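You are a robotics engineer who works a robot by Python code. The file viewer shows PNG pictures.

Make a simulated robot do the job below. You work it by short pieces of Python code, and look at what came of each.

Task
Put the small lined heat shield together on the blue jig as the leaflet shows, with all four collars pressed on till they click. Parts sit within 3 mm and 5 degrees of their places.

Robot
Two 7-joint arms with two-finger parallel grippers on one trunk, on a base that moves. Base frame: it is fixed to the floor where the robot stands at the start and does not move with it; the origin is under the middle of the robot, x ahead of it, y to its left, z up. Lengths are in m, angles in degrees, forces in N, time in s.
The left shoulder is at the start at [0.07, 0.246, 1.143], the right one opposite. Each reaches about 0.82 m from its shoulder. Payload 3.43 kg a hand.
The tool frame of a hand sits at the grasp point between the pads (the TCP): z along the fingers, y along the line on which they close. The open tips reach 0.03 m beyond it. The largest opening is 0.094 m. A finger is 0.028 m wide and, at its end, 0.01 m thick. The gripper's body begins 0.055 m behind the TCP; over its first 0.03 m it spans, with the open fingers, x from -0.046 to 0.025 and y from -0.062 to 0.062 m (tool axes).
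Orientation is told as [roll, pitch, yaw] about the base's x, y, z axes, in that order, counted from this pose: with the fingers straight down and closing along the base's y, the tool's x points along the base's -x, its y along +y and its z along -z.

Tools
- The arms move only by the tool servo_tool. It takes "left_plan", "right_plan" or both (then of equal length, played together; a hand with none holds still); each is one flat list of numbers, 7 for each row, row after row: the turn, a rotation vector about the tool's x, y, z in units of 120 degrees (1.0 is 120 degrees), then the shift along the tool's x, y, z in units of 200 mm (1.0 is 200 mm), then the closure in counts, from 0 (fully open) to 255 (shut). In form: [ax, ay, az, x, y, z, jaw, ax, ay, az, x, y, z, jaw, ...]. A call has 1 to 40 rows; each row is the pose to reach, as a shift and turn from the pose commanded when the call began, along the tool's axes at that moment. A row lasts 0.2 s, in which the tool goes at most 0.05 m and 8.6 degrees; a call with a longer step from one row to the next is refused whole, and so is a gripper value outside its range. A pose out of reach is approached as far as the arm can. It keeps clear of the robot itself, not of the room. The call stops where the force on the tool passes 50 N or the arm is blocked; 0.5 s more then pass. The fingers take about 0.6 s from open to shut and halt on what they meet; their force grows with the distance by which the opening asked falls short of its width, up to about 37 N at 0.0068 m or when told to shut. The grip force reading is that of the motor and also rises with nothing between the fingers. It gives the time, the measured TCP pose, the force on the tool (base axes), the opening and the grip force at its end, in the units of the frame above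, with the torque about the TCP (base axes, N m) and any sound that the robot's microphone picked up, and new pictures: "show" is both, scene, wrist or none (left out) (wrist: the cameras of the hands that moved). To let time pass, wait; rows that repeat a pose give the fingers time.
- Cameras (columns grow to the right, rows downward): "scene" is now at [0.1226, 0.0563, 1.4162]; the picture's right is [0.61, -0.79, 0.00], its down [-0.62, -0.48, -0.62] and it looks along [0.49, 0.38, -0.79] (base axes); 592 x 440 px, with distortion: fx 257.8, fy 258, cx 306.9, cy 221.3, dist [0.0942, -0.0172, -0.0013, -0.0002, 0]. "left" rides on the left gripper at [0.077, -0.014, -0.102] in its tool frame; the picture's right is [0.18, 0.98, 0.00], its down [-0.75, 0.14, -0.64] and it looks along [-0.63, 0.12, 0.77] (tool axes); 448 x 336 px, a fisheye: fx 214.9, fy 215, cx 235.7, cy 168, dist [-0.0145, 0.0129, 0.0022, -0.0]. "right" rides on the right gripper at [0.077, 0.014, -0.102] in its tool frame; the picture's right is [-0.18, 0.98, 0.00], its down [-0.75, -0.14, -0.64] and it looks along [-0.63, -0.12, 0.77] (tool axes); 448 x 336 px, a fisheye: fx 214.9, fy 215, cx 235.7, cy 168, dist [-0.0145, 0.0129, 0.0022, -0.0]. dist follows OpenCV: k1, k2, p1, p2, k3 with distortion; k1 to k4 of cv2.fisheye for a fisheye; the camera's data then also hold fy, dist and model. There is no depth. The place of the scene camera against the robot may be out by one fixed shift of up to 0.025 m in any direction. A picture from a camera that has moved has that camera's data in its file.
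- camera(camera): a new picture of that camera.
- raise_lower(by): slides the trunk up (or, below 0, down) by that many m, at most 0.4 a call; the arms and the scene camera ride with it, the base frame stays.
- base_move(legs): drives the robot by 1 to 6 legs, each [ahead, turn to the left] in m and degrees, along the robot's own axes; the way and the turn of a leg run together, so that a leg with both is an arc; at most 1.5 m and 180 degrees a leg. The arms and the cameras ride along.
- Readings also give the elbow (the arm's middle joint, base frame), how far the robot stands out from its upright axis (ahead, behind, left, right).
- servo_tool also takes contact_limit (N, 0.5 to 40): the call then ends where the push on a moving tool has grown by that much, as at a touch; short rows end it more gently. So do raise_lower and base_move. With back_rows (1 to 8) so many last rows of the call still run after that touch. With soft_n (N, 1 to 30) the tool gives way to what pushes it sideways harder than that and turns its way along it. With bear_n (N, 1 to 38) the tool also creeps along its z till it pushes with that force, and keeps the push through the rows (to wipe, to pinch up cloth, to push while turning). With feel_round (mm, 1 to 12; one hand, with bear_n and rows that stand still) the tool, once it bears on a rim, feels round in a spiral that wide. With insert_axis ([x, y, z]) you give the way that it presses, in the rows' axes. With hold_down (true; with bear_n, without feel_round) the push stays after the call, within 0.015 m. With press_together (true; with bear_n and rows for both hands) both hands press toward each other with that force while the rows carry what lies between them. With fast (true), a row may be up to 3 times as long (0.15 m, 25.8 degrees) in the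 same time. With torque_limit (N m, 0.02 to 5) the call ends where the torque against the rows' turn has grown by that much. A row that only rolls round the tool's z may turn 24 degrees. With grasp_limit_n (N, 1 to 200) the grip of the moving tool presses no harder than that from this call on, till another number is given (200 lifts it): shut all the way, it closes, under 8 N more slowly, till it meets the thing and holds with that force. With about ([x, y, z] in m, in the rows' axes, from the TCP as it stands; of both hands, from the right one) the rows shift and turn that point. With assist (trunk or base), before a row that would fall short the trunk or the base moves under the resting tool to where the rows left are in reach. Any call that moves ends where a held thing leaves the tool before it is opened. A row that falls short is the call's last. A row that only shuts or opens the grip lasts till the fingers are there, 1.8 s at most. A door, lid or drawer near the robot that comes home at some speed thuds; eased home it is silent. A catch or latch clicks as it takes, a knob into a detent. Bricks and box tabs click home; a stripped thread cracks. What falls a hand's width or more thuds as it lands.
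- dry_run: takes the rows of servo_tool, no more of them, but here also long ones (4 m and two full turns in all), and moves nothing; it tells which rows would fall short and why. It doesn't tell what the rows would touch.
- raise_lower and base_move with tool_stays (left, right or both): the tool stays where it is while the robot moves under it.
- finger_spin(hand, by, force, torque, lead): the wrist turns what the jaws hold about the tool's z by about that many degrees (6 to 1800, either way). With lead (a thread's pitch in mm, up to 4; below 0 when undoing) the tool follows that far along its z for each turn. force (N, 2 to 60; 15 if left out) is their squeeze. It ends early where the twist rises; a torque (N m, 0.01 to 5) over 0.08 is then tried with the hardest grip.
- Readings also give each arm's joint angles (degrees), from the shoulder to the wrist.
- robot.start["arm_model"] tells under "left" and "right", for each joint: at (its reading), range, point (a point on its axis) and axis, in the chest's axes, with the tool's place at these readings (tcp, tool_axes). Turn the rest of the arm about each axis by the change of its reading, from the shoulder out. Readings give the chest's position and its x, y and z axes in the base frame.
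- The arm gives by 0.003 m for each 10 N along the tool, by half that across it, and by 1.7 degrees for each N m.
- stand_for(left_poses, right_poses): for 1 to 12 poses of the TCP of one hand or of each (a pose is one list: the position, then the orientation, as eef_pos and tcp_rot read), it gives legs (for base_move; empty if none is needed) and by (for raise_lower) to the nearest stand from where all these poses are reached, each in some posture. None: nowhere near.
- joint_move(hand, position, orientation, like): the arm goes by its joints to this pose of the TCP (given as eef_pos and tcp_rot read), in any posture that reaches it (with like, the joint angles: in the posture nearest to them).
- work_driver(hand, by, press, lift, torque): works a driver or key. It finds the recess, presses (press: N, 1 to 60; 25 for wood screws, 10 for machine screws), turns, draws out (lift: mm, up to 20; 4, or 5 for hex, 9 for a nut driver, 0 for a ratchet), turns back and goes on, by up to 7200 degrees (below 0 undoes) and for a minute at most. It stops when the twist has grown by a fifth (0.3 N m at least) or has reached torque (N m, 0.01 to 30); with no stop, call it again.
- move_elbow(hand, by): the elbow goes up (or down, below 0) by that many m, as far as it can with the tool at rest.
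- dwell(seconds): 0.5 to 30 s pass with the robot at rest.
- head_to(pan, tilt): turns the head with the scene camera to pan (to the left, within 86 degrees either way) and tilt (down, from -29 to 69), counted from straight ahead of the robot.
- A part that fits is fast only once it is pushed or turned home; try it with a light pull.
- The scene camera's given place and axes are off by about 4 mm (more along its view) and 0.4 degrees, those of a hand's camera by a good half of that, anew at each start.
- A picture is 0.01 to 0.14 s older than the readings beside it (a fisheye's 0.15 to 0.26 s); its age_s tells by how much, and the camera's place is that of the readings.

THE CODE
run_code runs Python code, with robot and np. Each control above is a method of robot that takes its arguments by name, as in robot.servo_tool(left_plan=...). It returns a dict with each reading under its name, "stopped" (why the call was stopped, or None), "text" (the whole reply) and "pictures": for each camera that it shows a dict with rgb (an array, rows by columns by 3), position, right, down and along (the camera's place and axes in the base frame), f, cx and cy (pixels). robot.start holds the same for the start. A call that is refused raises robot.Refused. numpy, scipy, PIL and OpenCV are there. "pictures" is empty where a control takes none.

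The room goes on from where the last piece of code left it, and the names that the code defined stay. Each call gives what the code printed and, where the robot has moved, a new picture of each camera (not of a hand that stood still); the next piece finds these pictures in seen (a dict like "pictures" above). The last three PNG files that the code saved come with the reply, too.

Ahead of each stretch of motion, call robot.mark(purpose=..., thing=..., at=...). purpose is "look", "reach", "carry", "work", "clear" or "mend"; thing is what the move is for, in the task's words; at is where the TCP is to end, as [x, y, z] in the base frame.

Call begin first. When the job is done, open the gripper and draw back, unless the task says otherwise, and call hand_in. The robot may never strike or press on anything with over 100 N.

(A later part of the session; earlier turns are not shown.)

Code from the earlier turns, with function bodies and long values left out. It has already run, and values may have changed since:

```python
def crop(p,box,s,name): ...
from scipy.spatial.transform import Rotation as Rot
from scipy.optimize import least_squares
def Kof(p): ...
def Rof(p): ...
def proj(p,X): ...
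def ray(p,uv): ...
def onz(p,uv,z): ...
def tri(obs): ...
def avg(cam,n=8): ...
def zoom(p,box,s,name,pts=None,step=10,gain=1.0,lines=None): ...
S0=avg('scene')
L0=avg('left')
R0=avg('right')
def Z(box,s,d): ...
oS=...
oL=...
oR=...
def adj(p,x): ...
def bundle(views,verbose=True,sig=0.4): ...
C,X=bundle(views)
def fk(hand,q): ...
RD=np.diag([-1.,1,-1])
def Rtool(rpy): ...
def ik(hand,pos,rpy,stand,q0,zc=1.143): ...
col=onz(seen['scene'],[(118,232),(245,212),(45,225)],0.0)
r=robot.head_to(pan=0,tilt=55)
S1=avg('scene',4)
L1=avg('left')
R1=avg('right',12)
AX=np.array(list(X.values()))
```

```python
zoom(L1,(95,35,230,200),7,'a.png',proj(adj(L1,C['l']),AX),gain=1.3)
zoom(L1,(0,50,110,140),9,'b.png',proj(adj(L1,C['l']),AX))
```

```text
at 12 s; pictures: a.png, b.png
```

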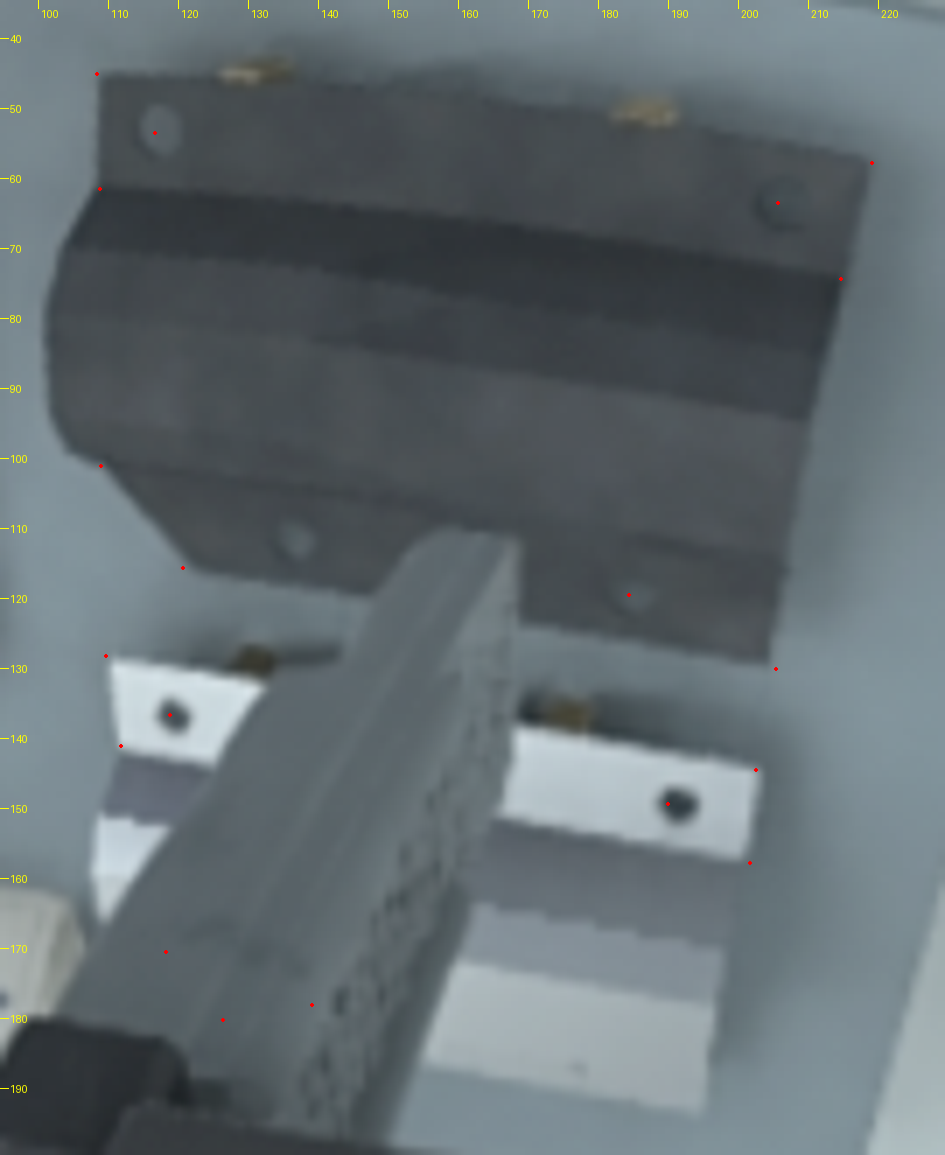

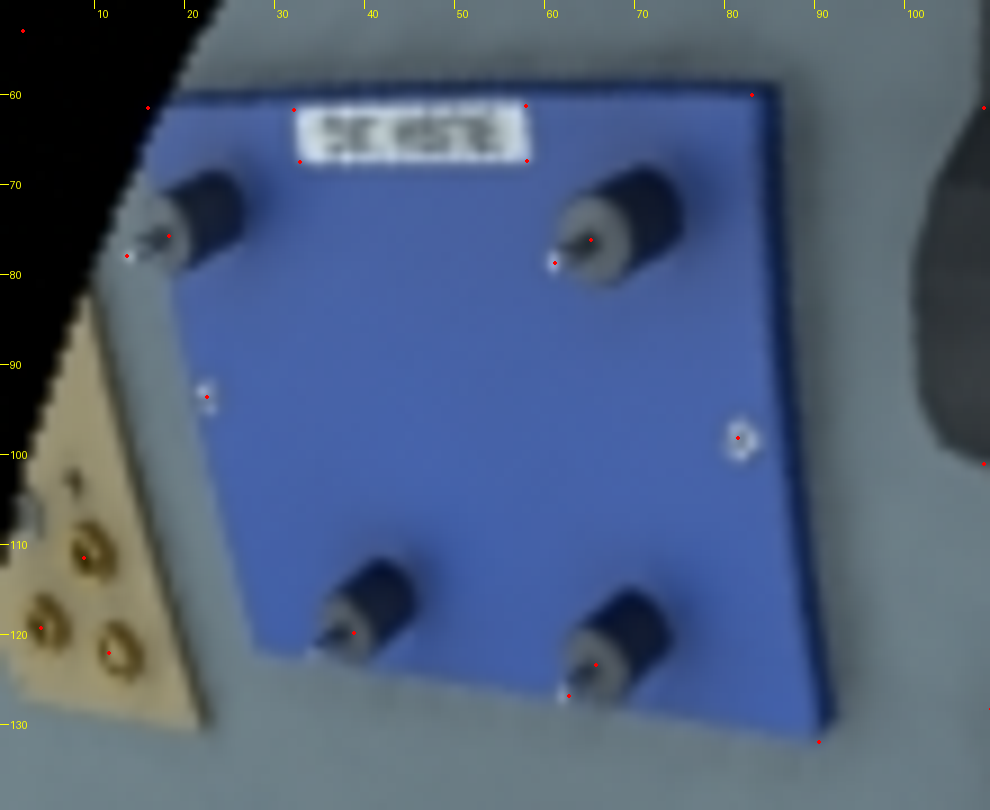

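```python
oR1={**Z((140,45),7,dict(jNL=(1175,80),jNR=(68,232),jFL=(1154,752),sL=(1128,456),sR=(208,564),pNL=(1041,246),pNR=(213,354),pFL=(951,731),pFR=(525,777),lbNR=(389,168),lbFR=(401,234),lbFL=(829,177),lbNL=(825,111),tipNR=(191,382),tipFR=(519,818))),
 **Z((60,60),8,dict(tNL=(429,98),tNR=(81,236),bA=(335,264),bB=(199,382),bC=(416,602),bD=(437,806),c1=(400,406),c4=(506,908))),
 **Z((340,30),7,dict(LcNR=(101,48),LcNL=(740,158),LhNR=(181,122),LhNL=(687,202),LhFL=(540,597),LhFR=(267,599),LcFL=(620,642),LcFR=(152,652),LcR2=(62,542),LfNR=(101,189),LfNL=(718,268),ScNL=(586,743),ShNL=(522,796),SfNL=(551,838),Sl1=(583,940),Sl2=(594,983),Sl3=(556,1061),Sm1=(388,950),Sm2=(398,1006),Sm3=(358,1108),Sm0=(354,857),Sn1=(262,943),Sn2=(268,1004),Lr1=(137,265),Lr2=(151,352),Lr3=(137,483)))}
oS1={**Z((240,200),9,dict(jNL=(56,718),jNR=(1174,778),jFR=(1120,112),sL=(175,362),sR=(1096,408),pNL=(227,553),pNR=(1015,596),lbNL=(402,719),lbFL=(407,657),lbFR=(821,679),lbNR=(823,746),tipNR=(1027,566),tipNL=(214,522))),
 **Z((380,195),9,dict(tNL=(229,974),tNR=(783,1017),bA=(356,835),bB=(591,780),bC=(357,488),bD=(413,285),c1=(333,686),c2=(212,258),c3=(195,135),c4=(381,163))),
 **Z((75,150),7,dict(LcNL=(42,977),LcNR=(889,1006),LcFL=(329,496),LcFR=(929,526),LcR2=(1005,618),LhNL=(155,922),LhNR=(828,946),LhFL=(450,544),LhFR=(805,559),LfNL=(112,857),LfNR=(922,889),ScNL=(375,403),ScNR=(1071,437),ScFR=(1084,97),ScFL=(568,65),ShNL=(474,360),ShNR=(1013,388),ShFR=(968,125),SfNL=(423,319),SfNR=(1091,353),Sl1=(388,230),Sl2=(383,169),Sl3=(431,90),Sm1=(685,245),Sm2=(679,186),Sm3=(717,105),Sm0=(706,333),Sn1=(835,268),Sn2=(836,213),Sr1=(1088,281),Sr2=(1093,221),Sr3=(1111,162),Ll1=(64,770),Ll2=(53,702),Ll3=(128,583),Lr1=(915,820),Lr2=(921,745),Lr3=(957,645)))}
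oL1={**Z((95,35),7,dict(LcNR=(99,75),LcNL=(870,157),LcFL=(769,664),LcFR=(194,569),LhNR=(160,130),LhNL=(782,204),LhFL=(633,594),LhFR=(296,539),LfNR=(100,186),LfNL=(842,279),ScNR=(110,660),ScNL=(762,767),ShNR=(174,716),ShNL=(678,804),SfNL=(749,859),Sl1=(724,950),Sl2=(718,1005),ScFL=(705,1112),Ll2=(811,420),Ll1=(822,360),Lr1=(64,247),Sr1=(99,816))),
 **Z((0,50),9,dict(jNL=(757,97),jFL=(820,738),sL=(741,440),sR=(208,397),pNL=(594,240),pFL=(597,665),pFR=(350,629),tipNL=(553,263),tipNR=(127,257),tipFL=(563,695),tipFR=(314,655),lbNR=(295,108),lbFR=(301,164),lbNL=(527,103),lbFL=(532,160)))}
oS.update(Z((135,100),9,dict(LhFR=(791,572),Ll2=(170,443),Ll3=(265,378),Sr1=(1144,412),Sm0=(820,365),Sm1=(822,270),Sm2=(832,212))))
oL.update(Z((240,50),6,dict(Ll2=(832,399),Ll1=(820,342),Lr1=(222,280),Sr1=(156,761))))
def shiftcam(p,b):
    q=dict(p); Rz=Rot.from_rotvec([0,0,b[2]]).as_matrix(); q['position']=Rz@p['position']+[b[0],b[1],0]
    for k in('right','down','along'): q[k]=Rz@p[k]
    return q
def bundle2(views,verbose=True,sig=0.35):
    names=sorted({k for _,_,o,_ in views for k in o if sum(k in o2 for _,_,o2,_ in views)>1})
    X0=np.array([tri([(p,o[k]) for _,p,o,_ in views if k in o])[0] for k in names])
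    cn=['s0','s','l','r']
    pri=np.r_[[.015]*3,[.007]*3,[.015]*3,[.007]*3,[.0025]*3,[.004]*3,[.0025]*3,[.004]*3,.003,.003,.003]
    def cam(x,c,p,st):
        q=adj(p,x[:24].reshape(4,6)[cn.index(c)]); return shiftcam(q,x[24:27]) if st==0 else q
    def f(x):
        X=dict(zip(names,x[27:].reshape(-1,3))); r=[x[:27]/pri]
        for c,p,o,st in views:
            ks=[k for k in o if k in X]
            r.append(((proj(cam(x,c,p,st),[X[k] for k in ks])-[o[k] for k in ks])/sig).ravel())
        return np.concatenate(r)
    s=least_squares(f,np.r_[np.zeros(27),X0.ravel()],loss='soft_l1',x_scale=0.001)
    C=dict(zip(cn,s.x[:24].reshape(4,6))); X=dict(zip(names,s.x[27:].reshape(-1,3)))
    print(C,s.x[24:27])
    if verbose:
        for k in names: print(k,X[k],'vu',(X[k]@B).round(4)[:2],max(np.abs(proj(cam(s.x,c,p,st),X[k])[0]-o[k]).max() for c,p,o,st in views if k in o).round(1))
    return C,X
B=Rot.from_euler('z',10,degrees=True).as_matrix()
views=[('s0',S0,oS,0),('l',L0,oL,0),('r',R0,oR,0),('s',S1,oS1,1),('l',L1,oL1,1),('r',R1,oR1,1)]
C,X=bundle2(views)
```

```text
{'s0': array([-0.0011,  0.002 ,  0.0129,  0.0033, -0.0015, -0.0005]), 's': array([-0.0039,  0.003 ,  0.0124,  0.0058, -0.0008,  0.0002]), 'l': array([ 0.0006, -0.0011, -0.0042,  0.001 ,  0.    , -0.0069]), 'r': array([-0.0003,  0.0015,  0.002 ,  0.0029, -0.0015,  0.0006])} [-0.0006  0.0006  0.0014]
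LcFL [0.4604 0.8206 0.8812] vu [0.596  0.7282] 0.4
LcFR [0.4934 0.6251 0.8818] vu [0.5945 0.5299] 0.5
LcNL [0.2983 0.792  0.8814] vu [0.4313 0.7282] 0.2
LcNR [0.3384 0.5633 0.8798] vu [0.4311 0.496 ] 0.4
LcR2 [0.4662 0.5858 0.88  ] vu [0.5608 0.496 ] 0.2
LfNL [0.3329 0.7977 0.882 ] vu [0.4664 0.7278] 0.4
LfNR [0.3731 0.5705 0.8797] vu [0.4664 0.497 ] 0.3
LhFL [0.4524 0.7723 0.8804] vu [0.5797 0.682 ] 0.2
LhFR [0.4722 0.6596 0.8799] vu [0.5796 0.5676] 0.3
LhNL [0.3186 0.7743 0.8808] vu [0.4483 0.7072] 0.4
LhNR [0.351  0.5881 0.8808] vu [0.4478 0.5183] 0.2
Ll1 [0.3466 0.7999 0.9122] vu [0.4802 0.7276] 1.1
Ll2 [0.36   0.8032 0.9267] vu [0.494  0.7284] 0.1
Ll3 [0.3983 0.8093 0.9278] vu [0.5328 0.7278] 0.1
Lr1 [0.3864 0.5722 0.9006] vu [0.4799 0.4964] 0.8
Lr2 [0.4032 0.5734 0.914 ] vu [0.4967 0.4947] 0.2
Lr3 [0.4318 0.5722 0.9249] vu [0.5246 0.4885] 0.2
ScFL [0.6701 0.8606 0.8795] vu [0.8093 0.7312] 0.0
ScFR [0.7011 0.6556 0.8825] vu [0.8043 0.5238] 0.4
ScNL [0.4999 0.8312 0.8801] vu [0.6366 0.7317] 0.4
ScNR [0.5413 0.5949 0.8795] vu [0.6364 0.4918] 0.4
ScR2 [0.6801 0.6257 0.8761] vu [0.7785 0.4981] 0.3
SfNL [0.5392 0.8391 0.8792] vu [0.6768 0.7328] 0.4
SfNR [0.579  0.6028 0.8792] vu [0.6748 0.4931] 0.2
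ShFR [0.6762 0.6938 0.8812] vu [0.7865 0.5658] 0.1
ShNL [0.5239 0.8087 0.8815] vu [0.6563 0.7055] 0.3
ShNR [0.5566 0.6231 0.8805] vu [0.6563 0.517 ] 0.2
Sl1 [0.5527 0.8388 0.9136] vu [0.69   0.7301] 1.9
Sl2 [0.5659 0.8421 0.9268] vu [0.7035 0.7311] 0.3
Sl3 [0.6014 0.8454 0.9298] vu [0.739  0.7282] 0.2
Sm0 [0.5551 0.7393 0.881 ] vu [0.6751 0.6316] 0.3
Sm1 [0.567  0.7382 0.9147] vu [0.6866 0.6286] 0.2
Sm2 [0.5785 0.7394 0.9307] vu [0.6981 0.6277] 0.6
Sm3 [0.6172 0.7442 0.9342] vu [0.7371 0.6257] 0.4
Sn1 [0.5713 0.6869 0.9104] vu [0.6819 0.5772] 0.3
Sn2 [0.5827 0.6861 0.926 ] vu [0.693  0.5745] 0.5
Sr1 [0.5931 0.6044 0.9028] vu [0.6891 0.4922] 0.5
bA [0.4514 0.1352 0.8786] vu [0.468  0.0547] 0.2
bB [0.4776 0.0841 0.8787] vu [ 0.485  -0.0001] 0.3
bC [0.5434 0.1333 0.8792] vu [0.5583 0.0369] 0.1
bD [0.6095 0.1182 0.8788] vu [0.6208 0.0106] 0.6
c1 [0.4937 0.1358 0.8671] vu [0.5098 0.048 ] 0.2
c2 [0.6147 0.1657 0.8677] vu [0.6341 0.0565] 0.1
c3 [0.6552 0.1711 0.8681] vu [0.675  0.0547] 0.6
c4 [0.6576 0.121  0.8667] vu [0.6687 0.005 ] 0.4
jFL [0.5828 0.5268 0.8663] vu [0.6654 0.4176] 0.6
jFR [0.6286 0.2624 0.8666] vu [0.6646 0.1492] 0.1
jNL [0.3901 0.4927 0.8653] vu [0.4697 0.4175] 0.4
jNR [0.4371 0.2298 0.8617] vu [0.4704 0.1504] 0.5
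lbFL [0.4229 0.4143 0.8669] vu [0.4884 0.3346] 0.2
lbFR [0.44   0.3152 0.8673] vu [0.488 0.234] 0.4
lbNL [0.4073 0.4117 0.8664] vu [0.4726 0.3347] 0.3
lbNR [0.424  0.312  0.8663] vu [0.4717 0.2337] 0.6
pFL [0.5623 0.4577 0.8904] vu [0.6333 0.3531] 0.5
pFR [0.5828 0.3454 0.8899] vu [0.634 0.239] 0.5
pNL [0.4287 0.4597 0.8916] vu [0.502  0.3783] 0.3
pNR [0.4619 0.2737 0.8895] vu [0.5024 0.1893] 0.6
sL [0.4885 0.4973 0.8681] vu [0.5674 0.405 ] 0.2
sR [0.5305 0.2583 0.867 ] vu [0.5673 0.1622] 0.2
tNL [0.4201 0.1571 0.8594] vu [0.441  0.0818] 0.3
tNR [0.4405 0.0397 0.8594] vu [ 0.4407 -0.0374] 0.2
tipFL [0.5634 0.4574 0.9067] vu [0.6342 0.3526] 0.4
tipFR [0.5814 0.3454 0.9084] vu [0.6326 0.2392] 0.1
tipNL [0.4285 0.46   0.9084] vu [0.5018 0.3786] 0.2
tipNR [0.4617 0.2733 0.9072] vu [0.5021 0.1889] 0.3
at 12 s; pictures: none, as the robot has not moved
```

```python
from scipy.spatial.transform import Slerp
from scipy.ndimage import gaussian_filter1d
ST=dict(r); JAW={'left':0.,'right':0.}
def cnt(op): return float(np.clip(255*(1-op/0.094),0,255))
def pose(h): return np.array(ST[h+'_eef_pos']),Rtool(ST[h+'_tcp_rot'])
def mkrows(h,Ps,Rs,Js):
    p0,R0_=pose(h); out=[]
    for p,R,j in zip(Ps,Rs,Js):
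        out+=list(Rot.from_matrix(R0_.T@R).as_rotvec(degrees=True)/120)+list(R0_.T@(np.array(p)-p0)/0.2)+[float(j)]
    return [float(v) for v in out]
def path(h,wps,rpy=None,jaw=None,v=0.04,blend=0.012,rwin=(0,1),jwin=(0,0.8),n=None,w=7.0):
    p0,R0_=pose(h); W=np.vstack([p0,np.array(wps,float).reshape(-1,3)])
    s=np.r_[0,np.cumsum(np.linalg.norm(np.diff(W,axis=0),axis=1)+1e-9)]; L=s[-1]
    N=600; ss=np.linspace(0,L,N); D=np.stack([np.interp(ss,s,W[:,i]) for i in range(3)],1)
    if len(W)>2 and blend>0:
        E=np.vstack([2*D[0]-D[:0:-1],D,2*D[-1]-D[-2::-1]]); D=gaussian_filter1d(E,min(blend/L*N,N/5),axis=0)[N-1:2*N-1]
    R1_=R0_ if rpy is None else Rtool(rpy); sl=Slerp([0,1],Rot.from_matrix([R0_,R1_]))
    j0=JAW[h]; j1=j0 if jaw is None else jaw
    def ease(t,a=0.25):
        vv=1/(1-a); return np.where(t<a,vv*t*t/(2*a),np.where(t>1-a,1-vv*(1-t)**2/(2*a),vv*(t-a/2)))
    for m in ([n] if n else range(1,41)):
        f=ease(np.arange(0,m+1)/m)
        Ps=np.stack([np.interp(f,np.linspace(0,1,N),D[:,i]) for i in range(3)],1)
        Rs=sl(np.clip((f-rwin[0])/(rwin[1]-rwin[0]),0,1))
        dp=np.linalg.norm(np.diff(Ps,axis=0),axis=1).max(); da=np.degrees((Rs[1:]*Rs[:-1].inv()).magnitude()).max()
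        if dp<=v and da<=w: break
    Js=j0+(j1-j0)*np.clip((f-jwin[0])/(jwin[1]-jwin[0]),0,1)
    return mkrows(h,Ps[1:],Rs.as_matrix()[1:],Js[1:])
def rep(r,hs):
    print('t',r.get('time_s'),'stopped:',r['stopped'])
    for h in hs: print(' ',h,r[h+'_eef_pos'],r[h+'_tcp_rot'],'F',r[h+'_wrist_force'],'T',r[h+'_wrist_torque'],'open',r[h+'_opening'],'grip',r[h+'_gripper_force'],'q',r[h+'_joint angles'])
    known=('time_s','left_','right_','trunk travel','robot x','stands out','chest','head pan')
    std=('eef_pos','tcp_rot','wrist_force:','wrist_torque','opening','gripper_force','joint angles','elbow')
    for l in r['text'].split('\n'):
        if not l.startswith(known) or (l.startswith(('left_','right_')) and not any(s in l for s in std)): print('  >',l)
def run(left=None,right=None,**kw):
    global ST
    a={}
    if left is not None: a['left_plan']=left
    if right is not None: a['right_plan']=right
    r=robot.servo_tool(**a,**kw); ST=dict(r)
    if left is not None: JAW['left']=left[-1]
    if right is not None: JAW['right']=right[-1]
    rep(r,[h for h,p in(('left',left),('right',right)) if p is not None]); return r
def hold(rows,n,jaw=None):
    last=list(rows[-7:]); 
    if jaw is not None: last[6]=float(jaw)
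    return list(rows)+last*n
tgt=[X['bA'][0],X['bA'][1],0.935]
rows=path('right',[[tgt[0],tgt[1],0.975],tgt],[0,0,10],cnt(0.036),blend=0.025)
d=robot.dry_run(right_plan=rows); print(d['text'],len(rows)//7)
```

```text
every row is in reach 11
at 12 s; pictures: scene
```

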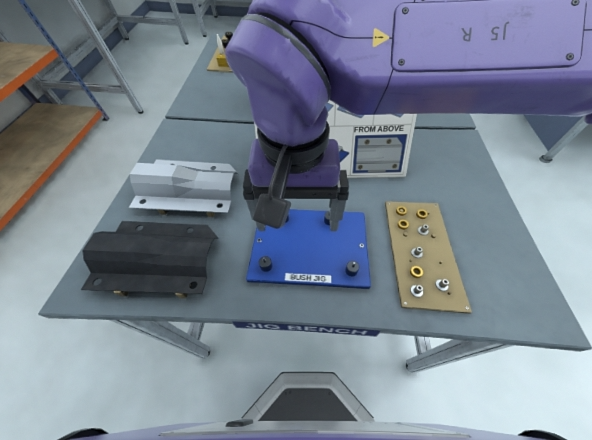

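```python
robot.mark(purpose="reach",thing="first bush",at=[float(X['bA'][0]),float(X['bA'][1]),0.896])
r=run(right=rows)
R2=avg('right',12); S2=avg('scene',3)
AX=np.array(list(X.values()))
zoom(R2,(120,30,360,210),5,'a.png',proj(adj(R2,C['r']),AX))
```

```text
t 14.4 stopped: None
  right [0.4517, 0.1337, 0.9347] [0.0, -0.2, 9.8] F [0.6, -0.3, 0.0] T [0.0, -0.05, -0.01] open 0.0354 grip 0.0 q [117.2, 73.2, 58.5, 140.9, 61.3, 96.7, -140.7]
  > right joints allow a turn about the tool's z of: [320.0, -30.0]
at 14 s; pictures: scene, right, a.png
```

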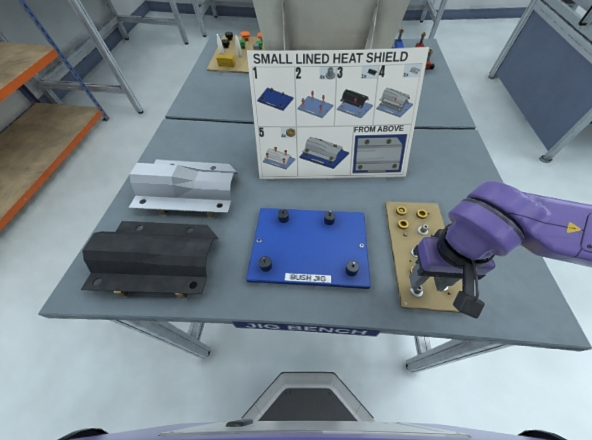

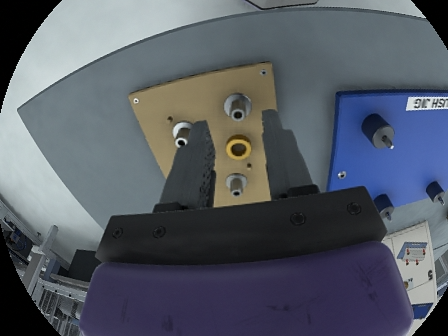

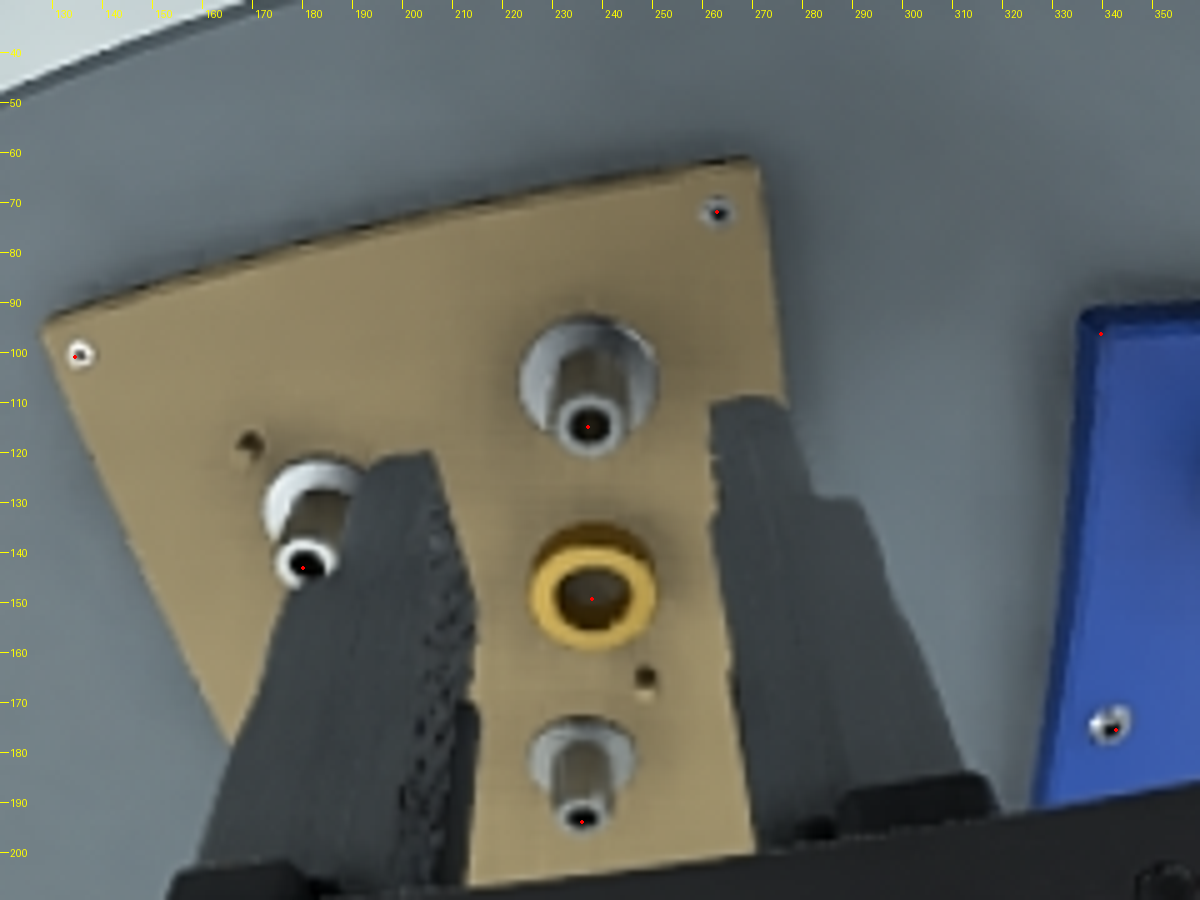

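```python
zoom(S2,(240,40,440,185),7,'a.png',gain=1.2)
def circ(c,rad,n=48):
    t=np.linspace(0,2*np.pi,n); return np.array(c)+np.c_[rad*np.cos(t),rad*np.sin(t),0*t]
p=adj(R2,C['r'])
def dz(c,z): return [c[0],c[1],z]
ls=[circ(X['bA'],.006),circ(X['bA'],.003),circ(dz(X['bA'],.8615),.013),circ(dz(X['bA'],.8585),.013),circ(X['c1'],.013),circ(X['c1'],.008),circ(dz(X['c1'],.8585),.013)]
zoom(R2,(195,80,285,175),12,'b.png',lines=[proj(p,l) for l in ls])
ls=[circ(X['pNR'],.0125),circ(X['pNR'],.0025),circ(dz(X['pNR'],.908),.001),circ(dz(X['pNR'],.866),.0125)]
zoom(R2,(345,100,415,165),14,'c.png',lines=[proj(p,l) for l in ls])
```

```text
at 14 s; pictures: a.png, b.png, c.png
```

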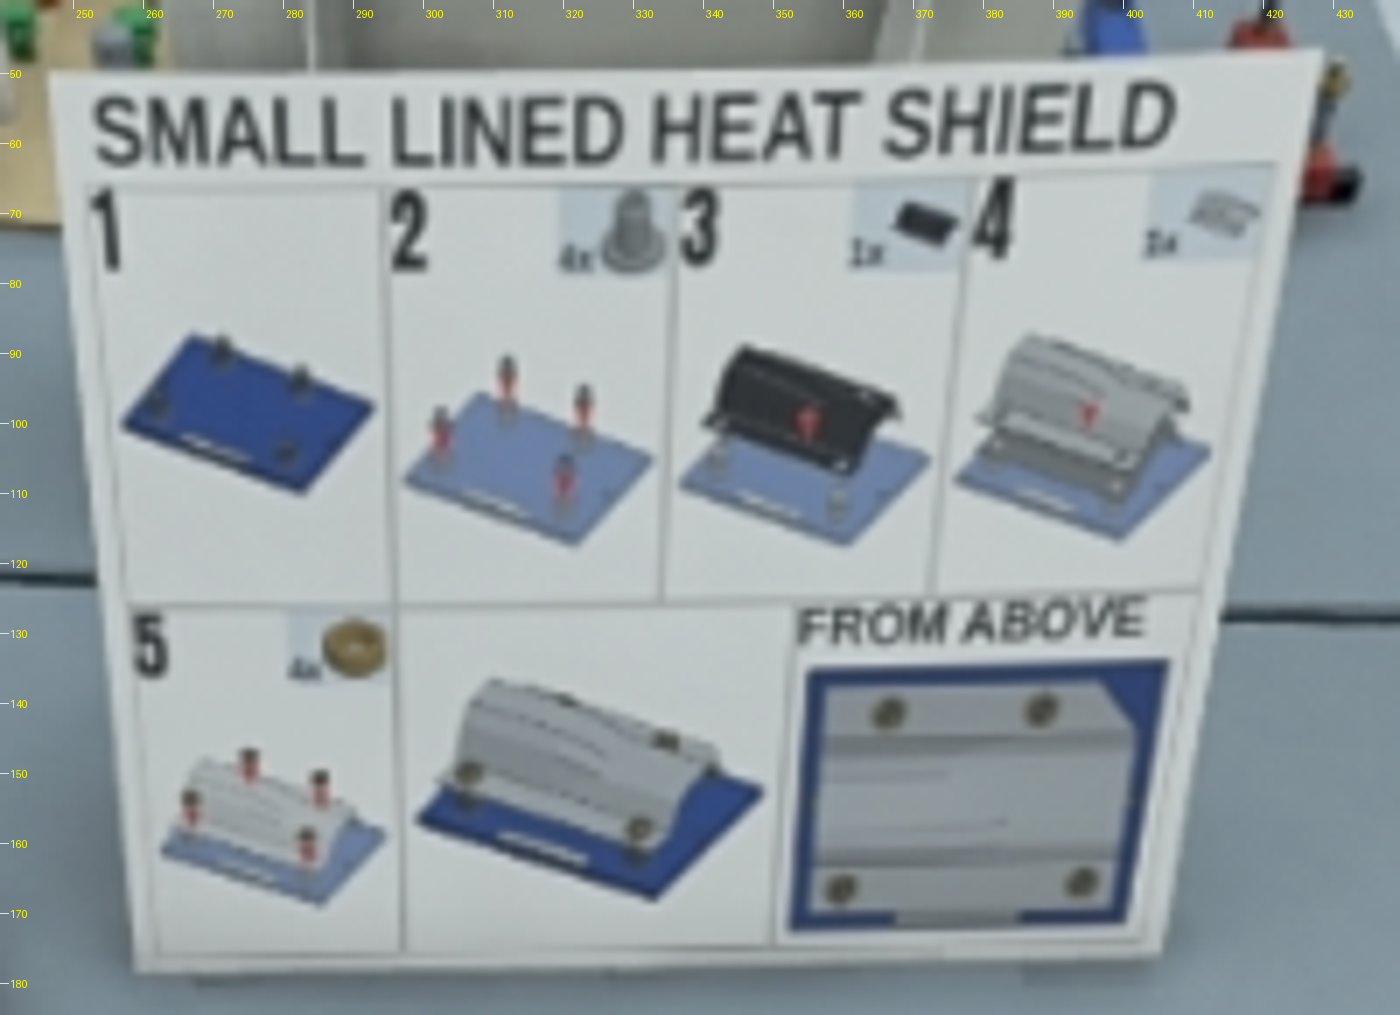

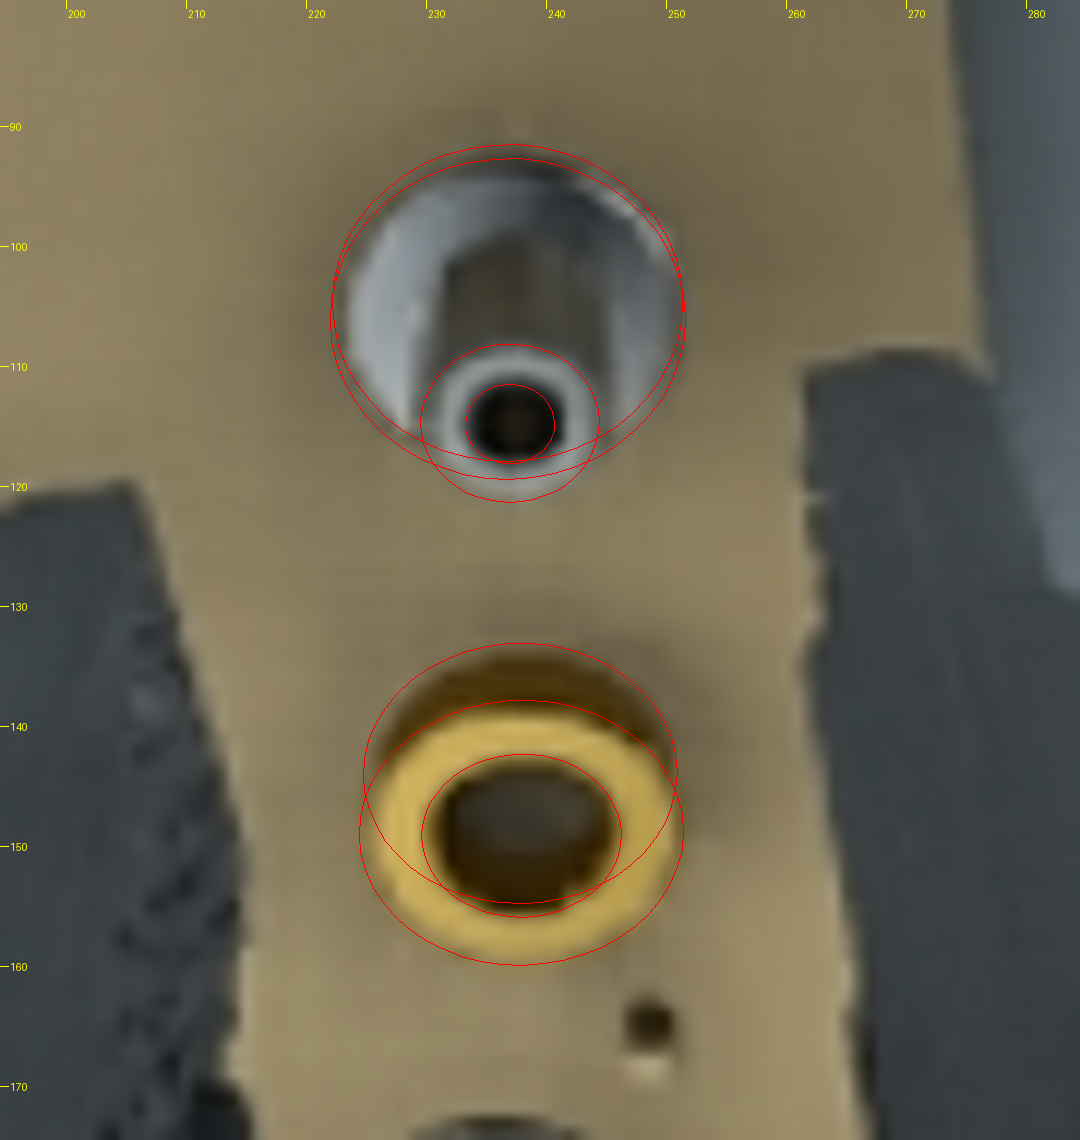

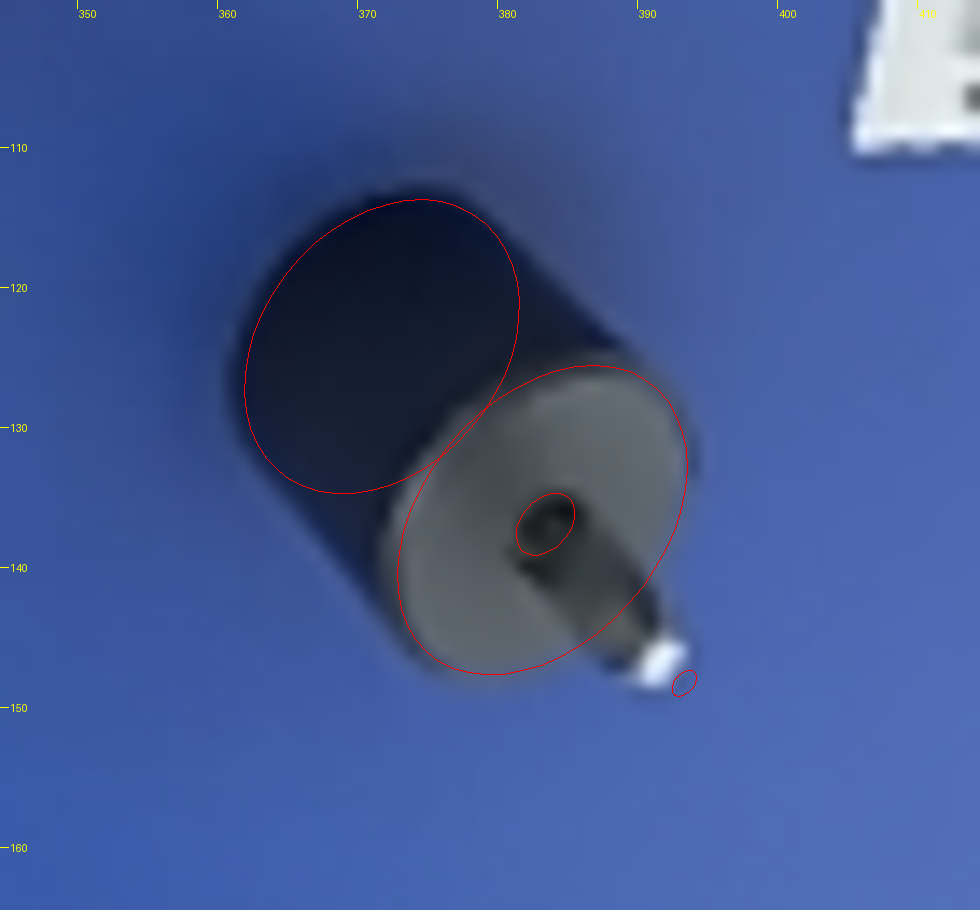

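```python
print(R2['position'], seen['right']['position'])
rows=path('right',[[0.4514,0.1350,0.8965]],[0,0,10],v=0.015)
r=run(right=rows)
R3=avg('right',8)
AX=np.array(list(X.values()))
zoom(R3,(170,70,310,190),8,'a.png',proj(adj(R3,C['r']),AX))
if abs(pose('right')[0][1]-0.1354)<0.0015 and np.linalg.norm(r['right_wrist_force'])<4:
    r=run(right=[0,0,0,0,0,0,255.])
    R4=avg('right',12)
    zoom(R4,(170,70,310,190),8,'b.png',proj(adj(R4,C['r']),AX))
```

```text
[0.3722 0.1347 1.0368] [0.3722 0.1347 1.0368]
t 15.7 stopped: None
  right [0.4514, 0.136, 0.8959] [-0.1, 0.3, 10.4] F [0.1, -0.3, 0.0] T [0.01, -0.03, 0.01] open 0.0354 grip 0.0 q [110.0, 71.2, 57.7, 139.4, 57.2, 91.6, -137.6]
  > right joints allow a turn about the tool's z of: [310.0, -40.0]
t 16.3 stopped: None
  right [0.4514, 0.1355, 0.896] [-0.1, 0.3, 10.3] F [1.4, -2.4, 0.8] T [-0.01, -0.02, -0.04] open 0.0125 grip 37.0 q [110.0, 71.2, 57.8, 139.4, 57.2, 91.7, -137.6]
  > left_mean force: [0.11, -0.13, 0.11]
  > right_mean force: [0.3, -0.62, 0.43]
  > right joints allow a turn about the tool's z of: [310.0, -40.0]
at 16 s; pictures: scene, right, a.png, b.png
```

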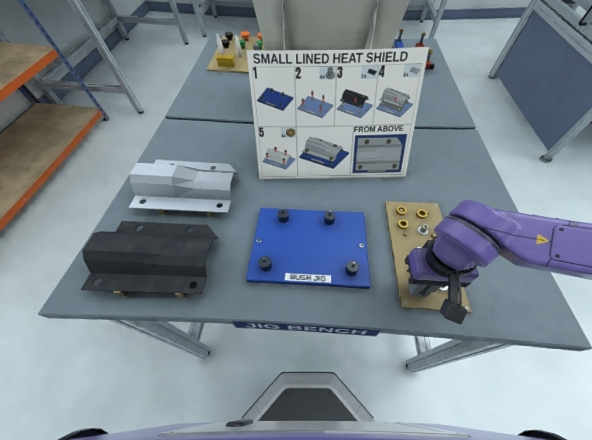

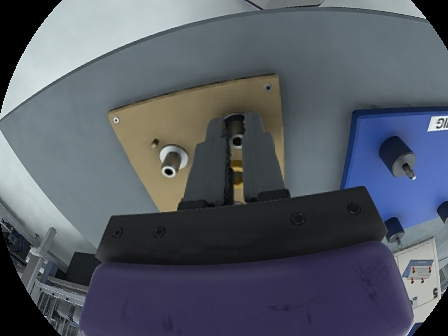

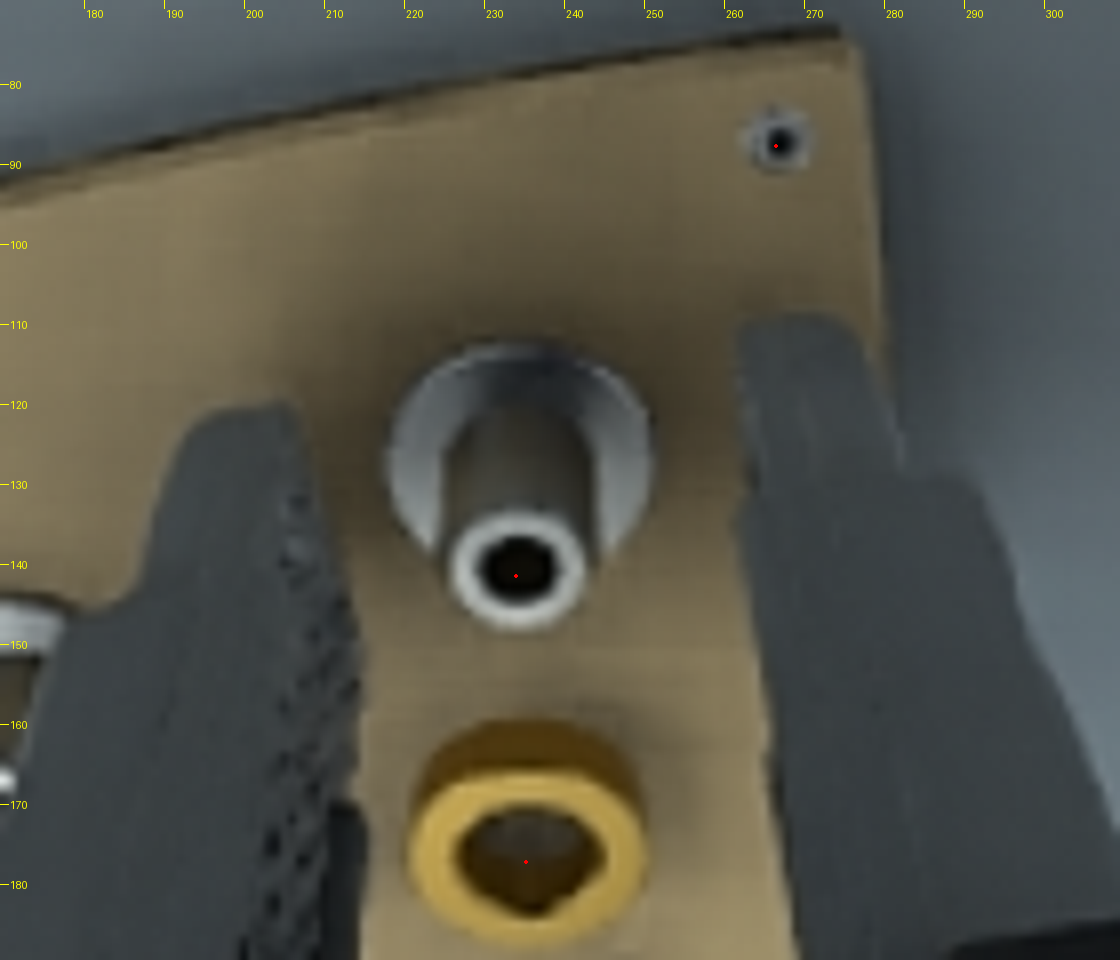

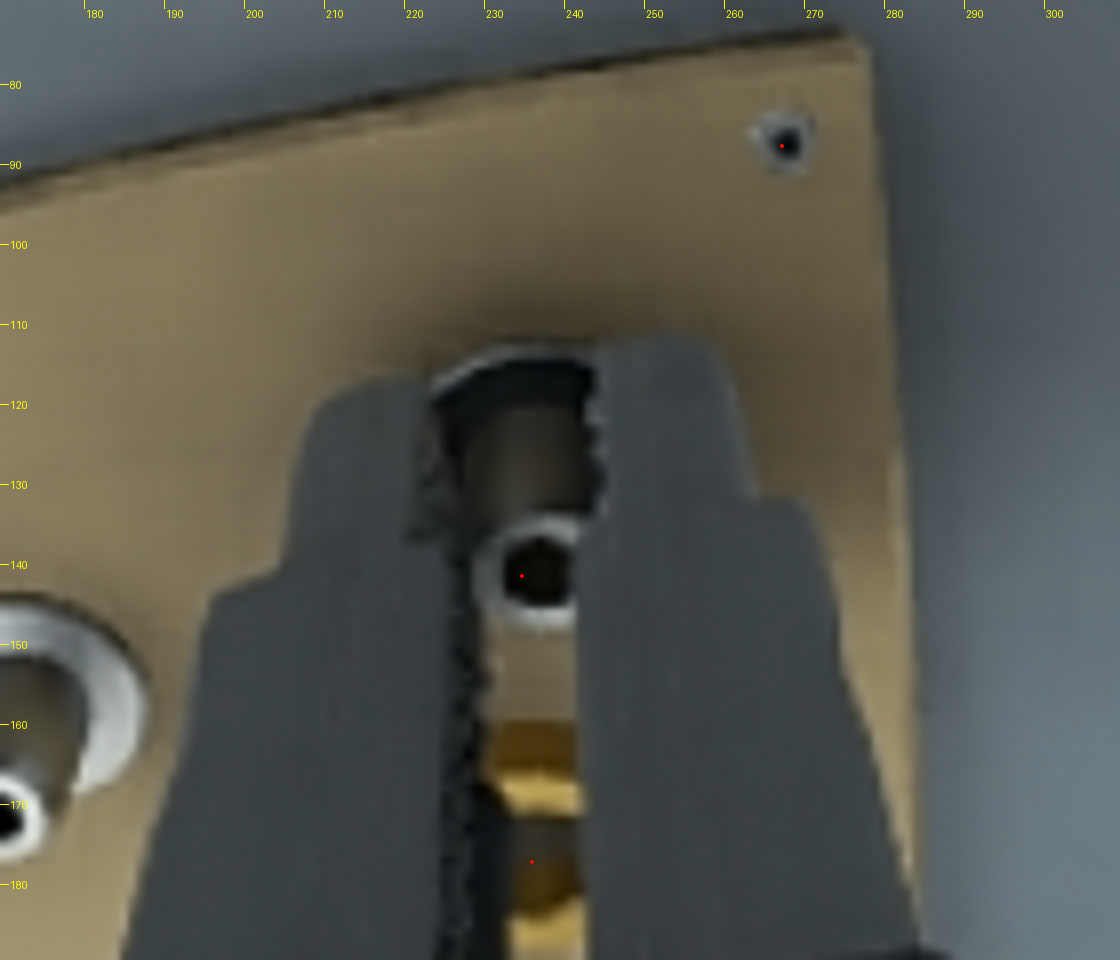

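```python
CMD={'right':(np.array([0.4511,0.1362,0.8965]),Rtool([0,0.2,10.2])),'left':(np.array(ST['left_eef_pos']),Rtool(ST['left_tcp_rot']))}
def meas(h): return np.array(ST[h+'_eef_pos']),Rtool(ST[h+'_tcp_rot'])
def pose(h): return CMD[h]
def run(left=None,right=None,**kw):
    global ST
    a={}
    if left is not None: a['left_plan']=left
    if right is not None: a['right_plan']=right
    r=robot.servo_tool(**a,**kw); ST=dict(r); hs=[]
    for h,p in(('left',left),('right',right)):
        if p is None: continue
        hs.append(h); JAW[h]=p[-1]; p0,R_=CMD[h]; l=np.array(p[-7:])
        CMD[h]=(p0+R_@l[3:6]*0.2,R_@Rot.from_rotvec(l[:3]*120,degrees=True).as_matrix())
        if r['stopped'] or 'bear_n' in kw or 'soft_n' in kw: CMD[h]=meas(h)
    rep(r,hs)
    for h in hs: print('  cmd',h,CMD[h][0],Rot.from_matrix(CMD[h][1]@RD).as_euler('xyz',degrees=True).round(1))
    return r
def shot(h,n=10):
    p=avg(h,n)
    if h!='scene': p['tcp']=meas(h)
    return p
from scipy.ndimage import map_coordinates, gaussian_filter
def fitcirc(p,c,rad,sign=0,span=0.002,arc=None,fixr=False,chan=None,it=3,n=72):
    # sign +1: brighter outside; -1: darker outside; 0: any colour edge
    img=p['rgbf'] if chan is None else (p['rgbf']@np.array(chan,float))[...,None]
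    img=gaussian_filter(img,(0.5,0.5,0)); c=np.array(c,float)
    t=np.radians(np.linspace(0,360,n,endpoint=False) if arc is None else np.linspace(arc[0],arc[1],n))
    U=np.c_[np.cos(t),np.sin(t),0*t]
    for k in range(it):
        rs=rad+np.linspace(-span,span,41)*(1 if k==0 else 0.7)
        uv=proj(p,(c+U[:,None]*rs[None,:,None]).reshape(-1,3))
        v=np.stack([map_coordinates(img[...,j],[uv[:,1],uv[:,0]],order=3,mode='nearest') for j in range(img.shape[2])],1).reshape(n,41,-1)
        g=np.gradient(v,axis=1); g=np.linalg.norm(g,axis=2) if sign==0 else sign*g.mean(2)
        i=g.argmax(1); w=np.clip(g.max(1),0,None)*((i>0)&(i<40)); w=np.minimum(w/(np.percentile(w,70)+1e-9),1)
        E=(c+U*rs[i][:,None])[:,:2]
        s=least_squares(lambda x:np.r_[w*(np.linalg.norm(E-x[:2],axis=1)-x[2])/0.00015,(x[2]-rad)*(1e6 if fixr else 0)],[c[0],c[1],rad],loss='cauchy' if k else 'soft_l1',x_scale=1e-3)
        c[:2]=s.x[:2]; rad=s.x[2]
    return c,rad,float(np.mean((np.abs(np.linalg.norm(E-c[:2],axis=1)-rad)<0.0003)&(w>0.3)))
def intool(p,Xw): return p['tcp'][1].T@(np.array(Xw)-p['tcp'][0])
R2['tcp']=(np.array([0.4517,0.1337,0.9347]),Rtool([0,-.2,9.8])); R3['tcp']=(np.array([0.4514,0.136,0.8959]),Rtool([-.1,.3,10.4])); R4['tcp']=meas('right')
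for q in (R2,R3,R4):
    f=fitcirc(adj(q,C['r']),X['bA'],0.0033,1); print(f,intool(q,f[0]))
T=X['pNL']
robot.mark(purpose="carry",thing="first bush",at=[float(T[0]),float(T[1]),0.927])
p0=pose('right')[0]
rows=path('right',[dz(p0,0.975),dz(T,0.99),dz(T,0.972)],[0,0,10],blend=0.018)
r=run(right=rows)
R5=shot('right',12); p=adj(R5,C['r'])
zoom(R5,(180,65,290,165),10,'a.png',lines=[proj(p,l) for l in [circ(dz(T,.890),.013),circ(dz(T,.905),.0015),circ(dz(T,.866),.013)]],gain=1.4)
```

```text
(array([0.4512, 0.1355, 0.8786]), np.float64(0.0033074117205240537), 1.0) [0.0004 0.0019 0.0561]
(array([0.4508, 0.1354, 0.8786]), np.float64(0.0033654679491769324), 1.0) [ 0.0006 -0.0005  0.0173]
(array([0.4512, 0.1368, 0.8786]), np.float64(0.0034558683335731816), 0.7638888888888888) [-0.0001  0.0013  0.0174]
t 19.8 stopped: None
  right [0.4292, 0.4607, 0.9707] [-0.1, 0.0, 10.3] F [0.1, 0.2, 0.9] T [-0.03, 0.0, -0.02] open 0.0124 grip 36.8 q [106.2, 3.2, 78.8, 94.6, 77.3, 94.4, -117.4]
  > right joints allow a turn about the tool's z of: [340.0, -50.0]
  cmd right [0.4287 0.4597 0.972 ] [ 0.  0. 10.]
at 20 s; pictures: scene, right, a.png
```

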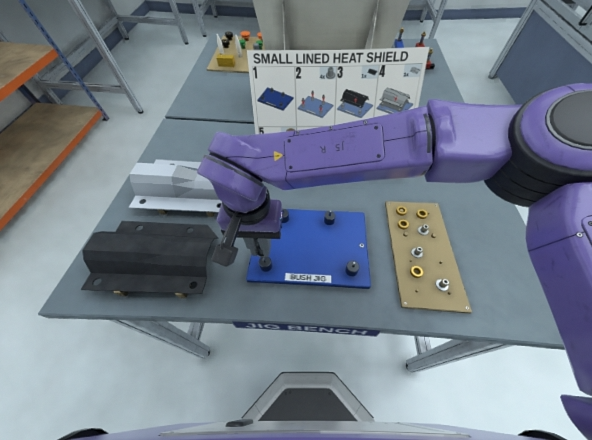

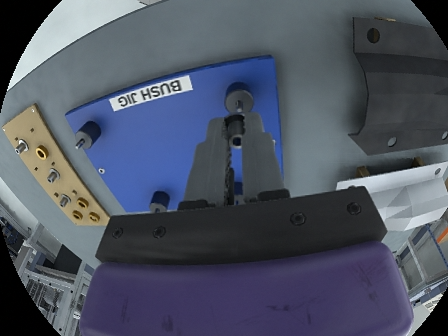

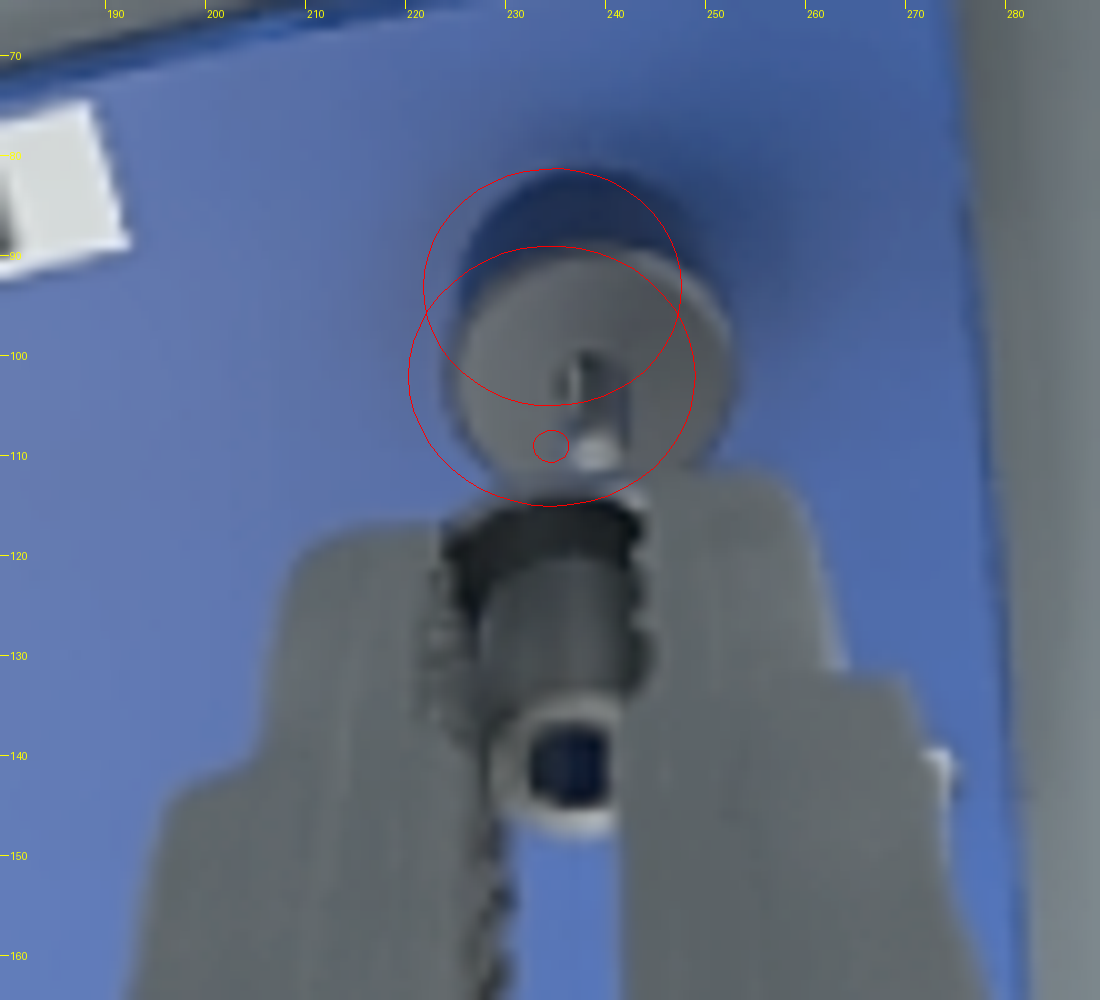

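```python
p=adj(R5,C['r'])
f=fitcirc(p,dz(T+[0,0.003,0],.890),.013,arc=(50,330),span=0.0025); print(f,intool(R5,f[0]))
tip=onz(p,[Z((180,65),10,dict(a=(592,452)))['a']],0.9055); print(tip,intool(R5,tip))
b=fitcirc(p,R5['tcp'][0]+R5['tcp'][1]@[0,0.0013,0.0174],0.0033,1,fixr=True); print(b,intool(R5,b[0]))
zoom(R5,(0,20,448,230),3,'a.png',proj(p,AX))
print(R5['position'],intool(R5,R5['position']),intool(R4,R4['position']), R5['tcp'][1].T@Rof(R5).T,R4['tcp'][1].T@Rof(R4).T)
```

```text
(array([0.4288, 0.4632, 0.89  ]), np.float64(0.013578715638078503), 0.5972222222222222) [-0.      0.0027  0.0807]
[0.429  0.4631 0.9055] [-0.0002  0.0026  0.0652]
(array([0.4301, 0.4614, 0.9533]), np.float64(0.003300046244834531), 0.5555555555555556) [-0.0011  0.0005  0.0174]
[0.3504 0.4609 1.0732] [ 0.0775  0.0141 -0.1025] [ 0.0786  0.0149 -0.1031] [[-0.1829 -0.7543 -0.6305]
 [ 0.9831 -0.1417 -0.1157]
 [-0.0021 -0.641   0.7675]] [[-0.1829 -0.7548 -0.63  ]
 [ 0.9831 -0.1409 -0.1167]
 [-0.0007 -0.6407  0.7678]]
at 20 s; pictures: a.png
```

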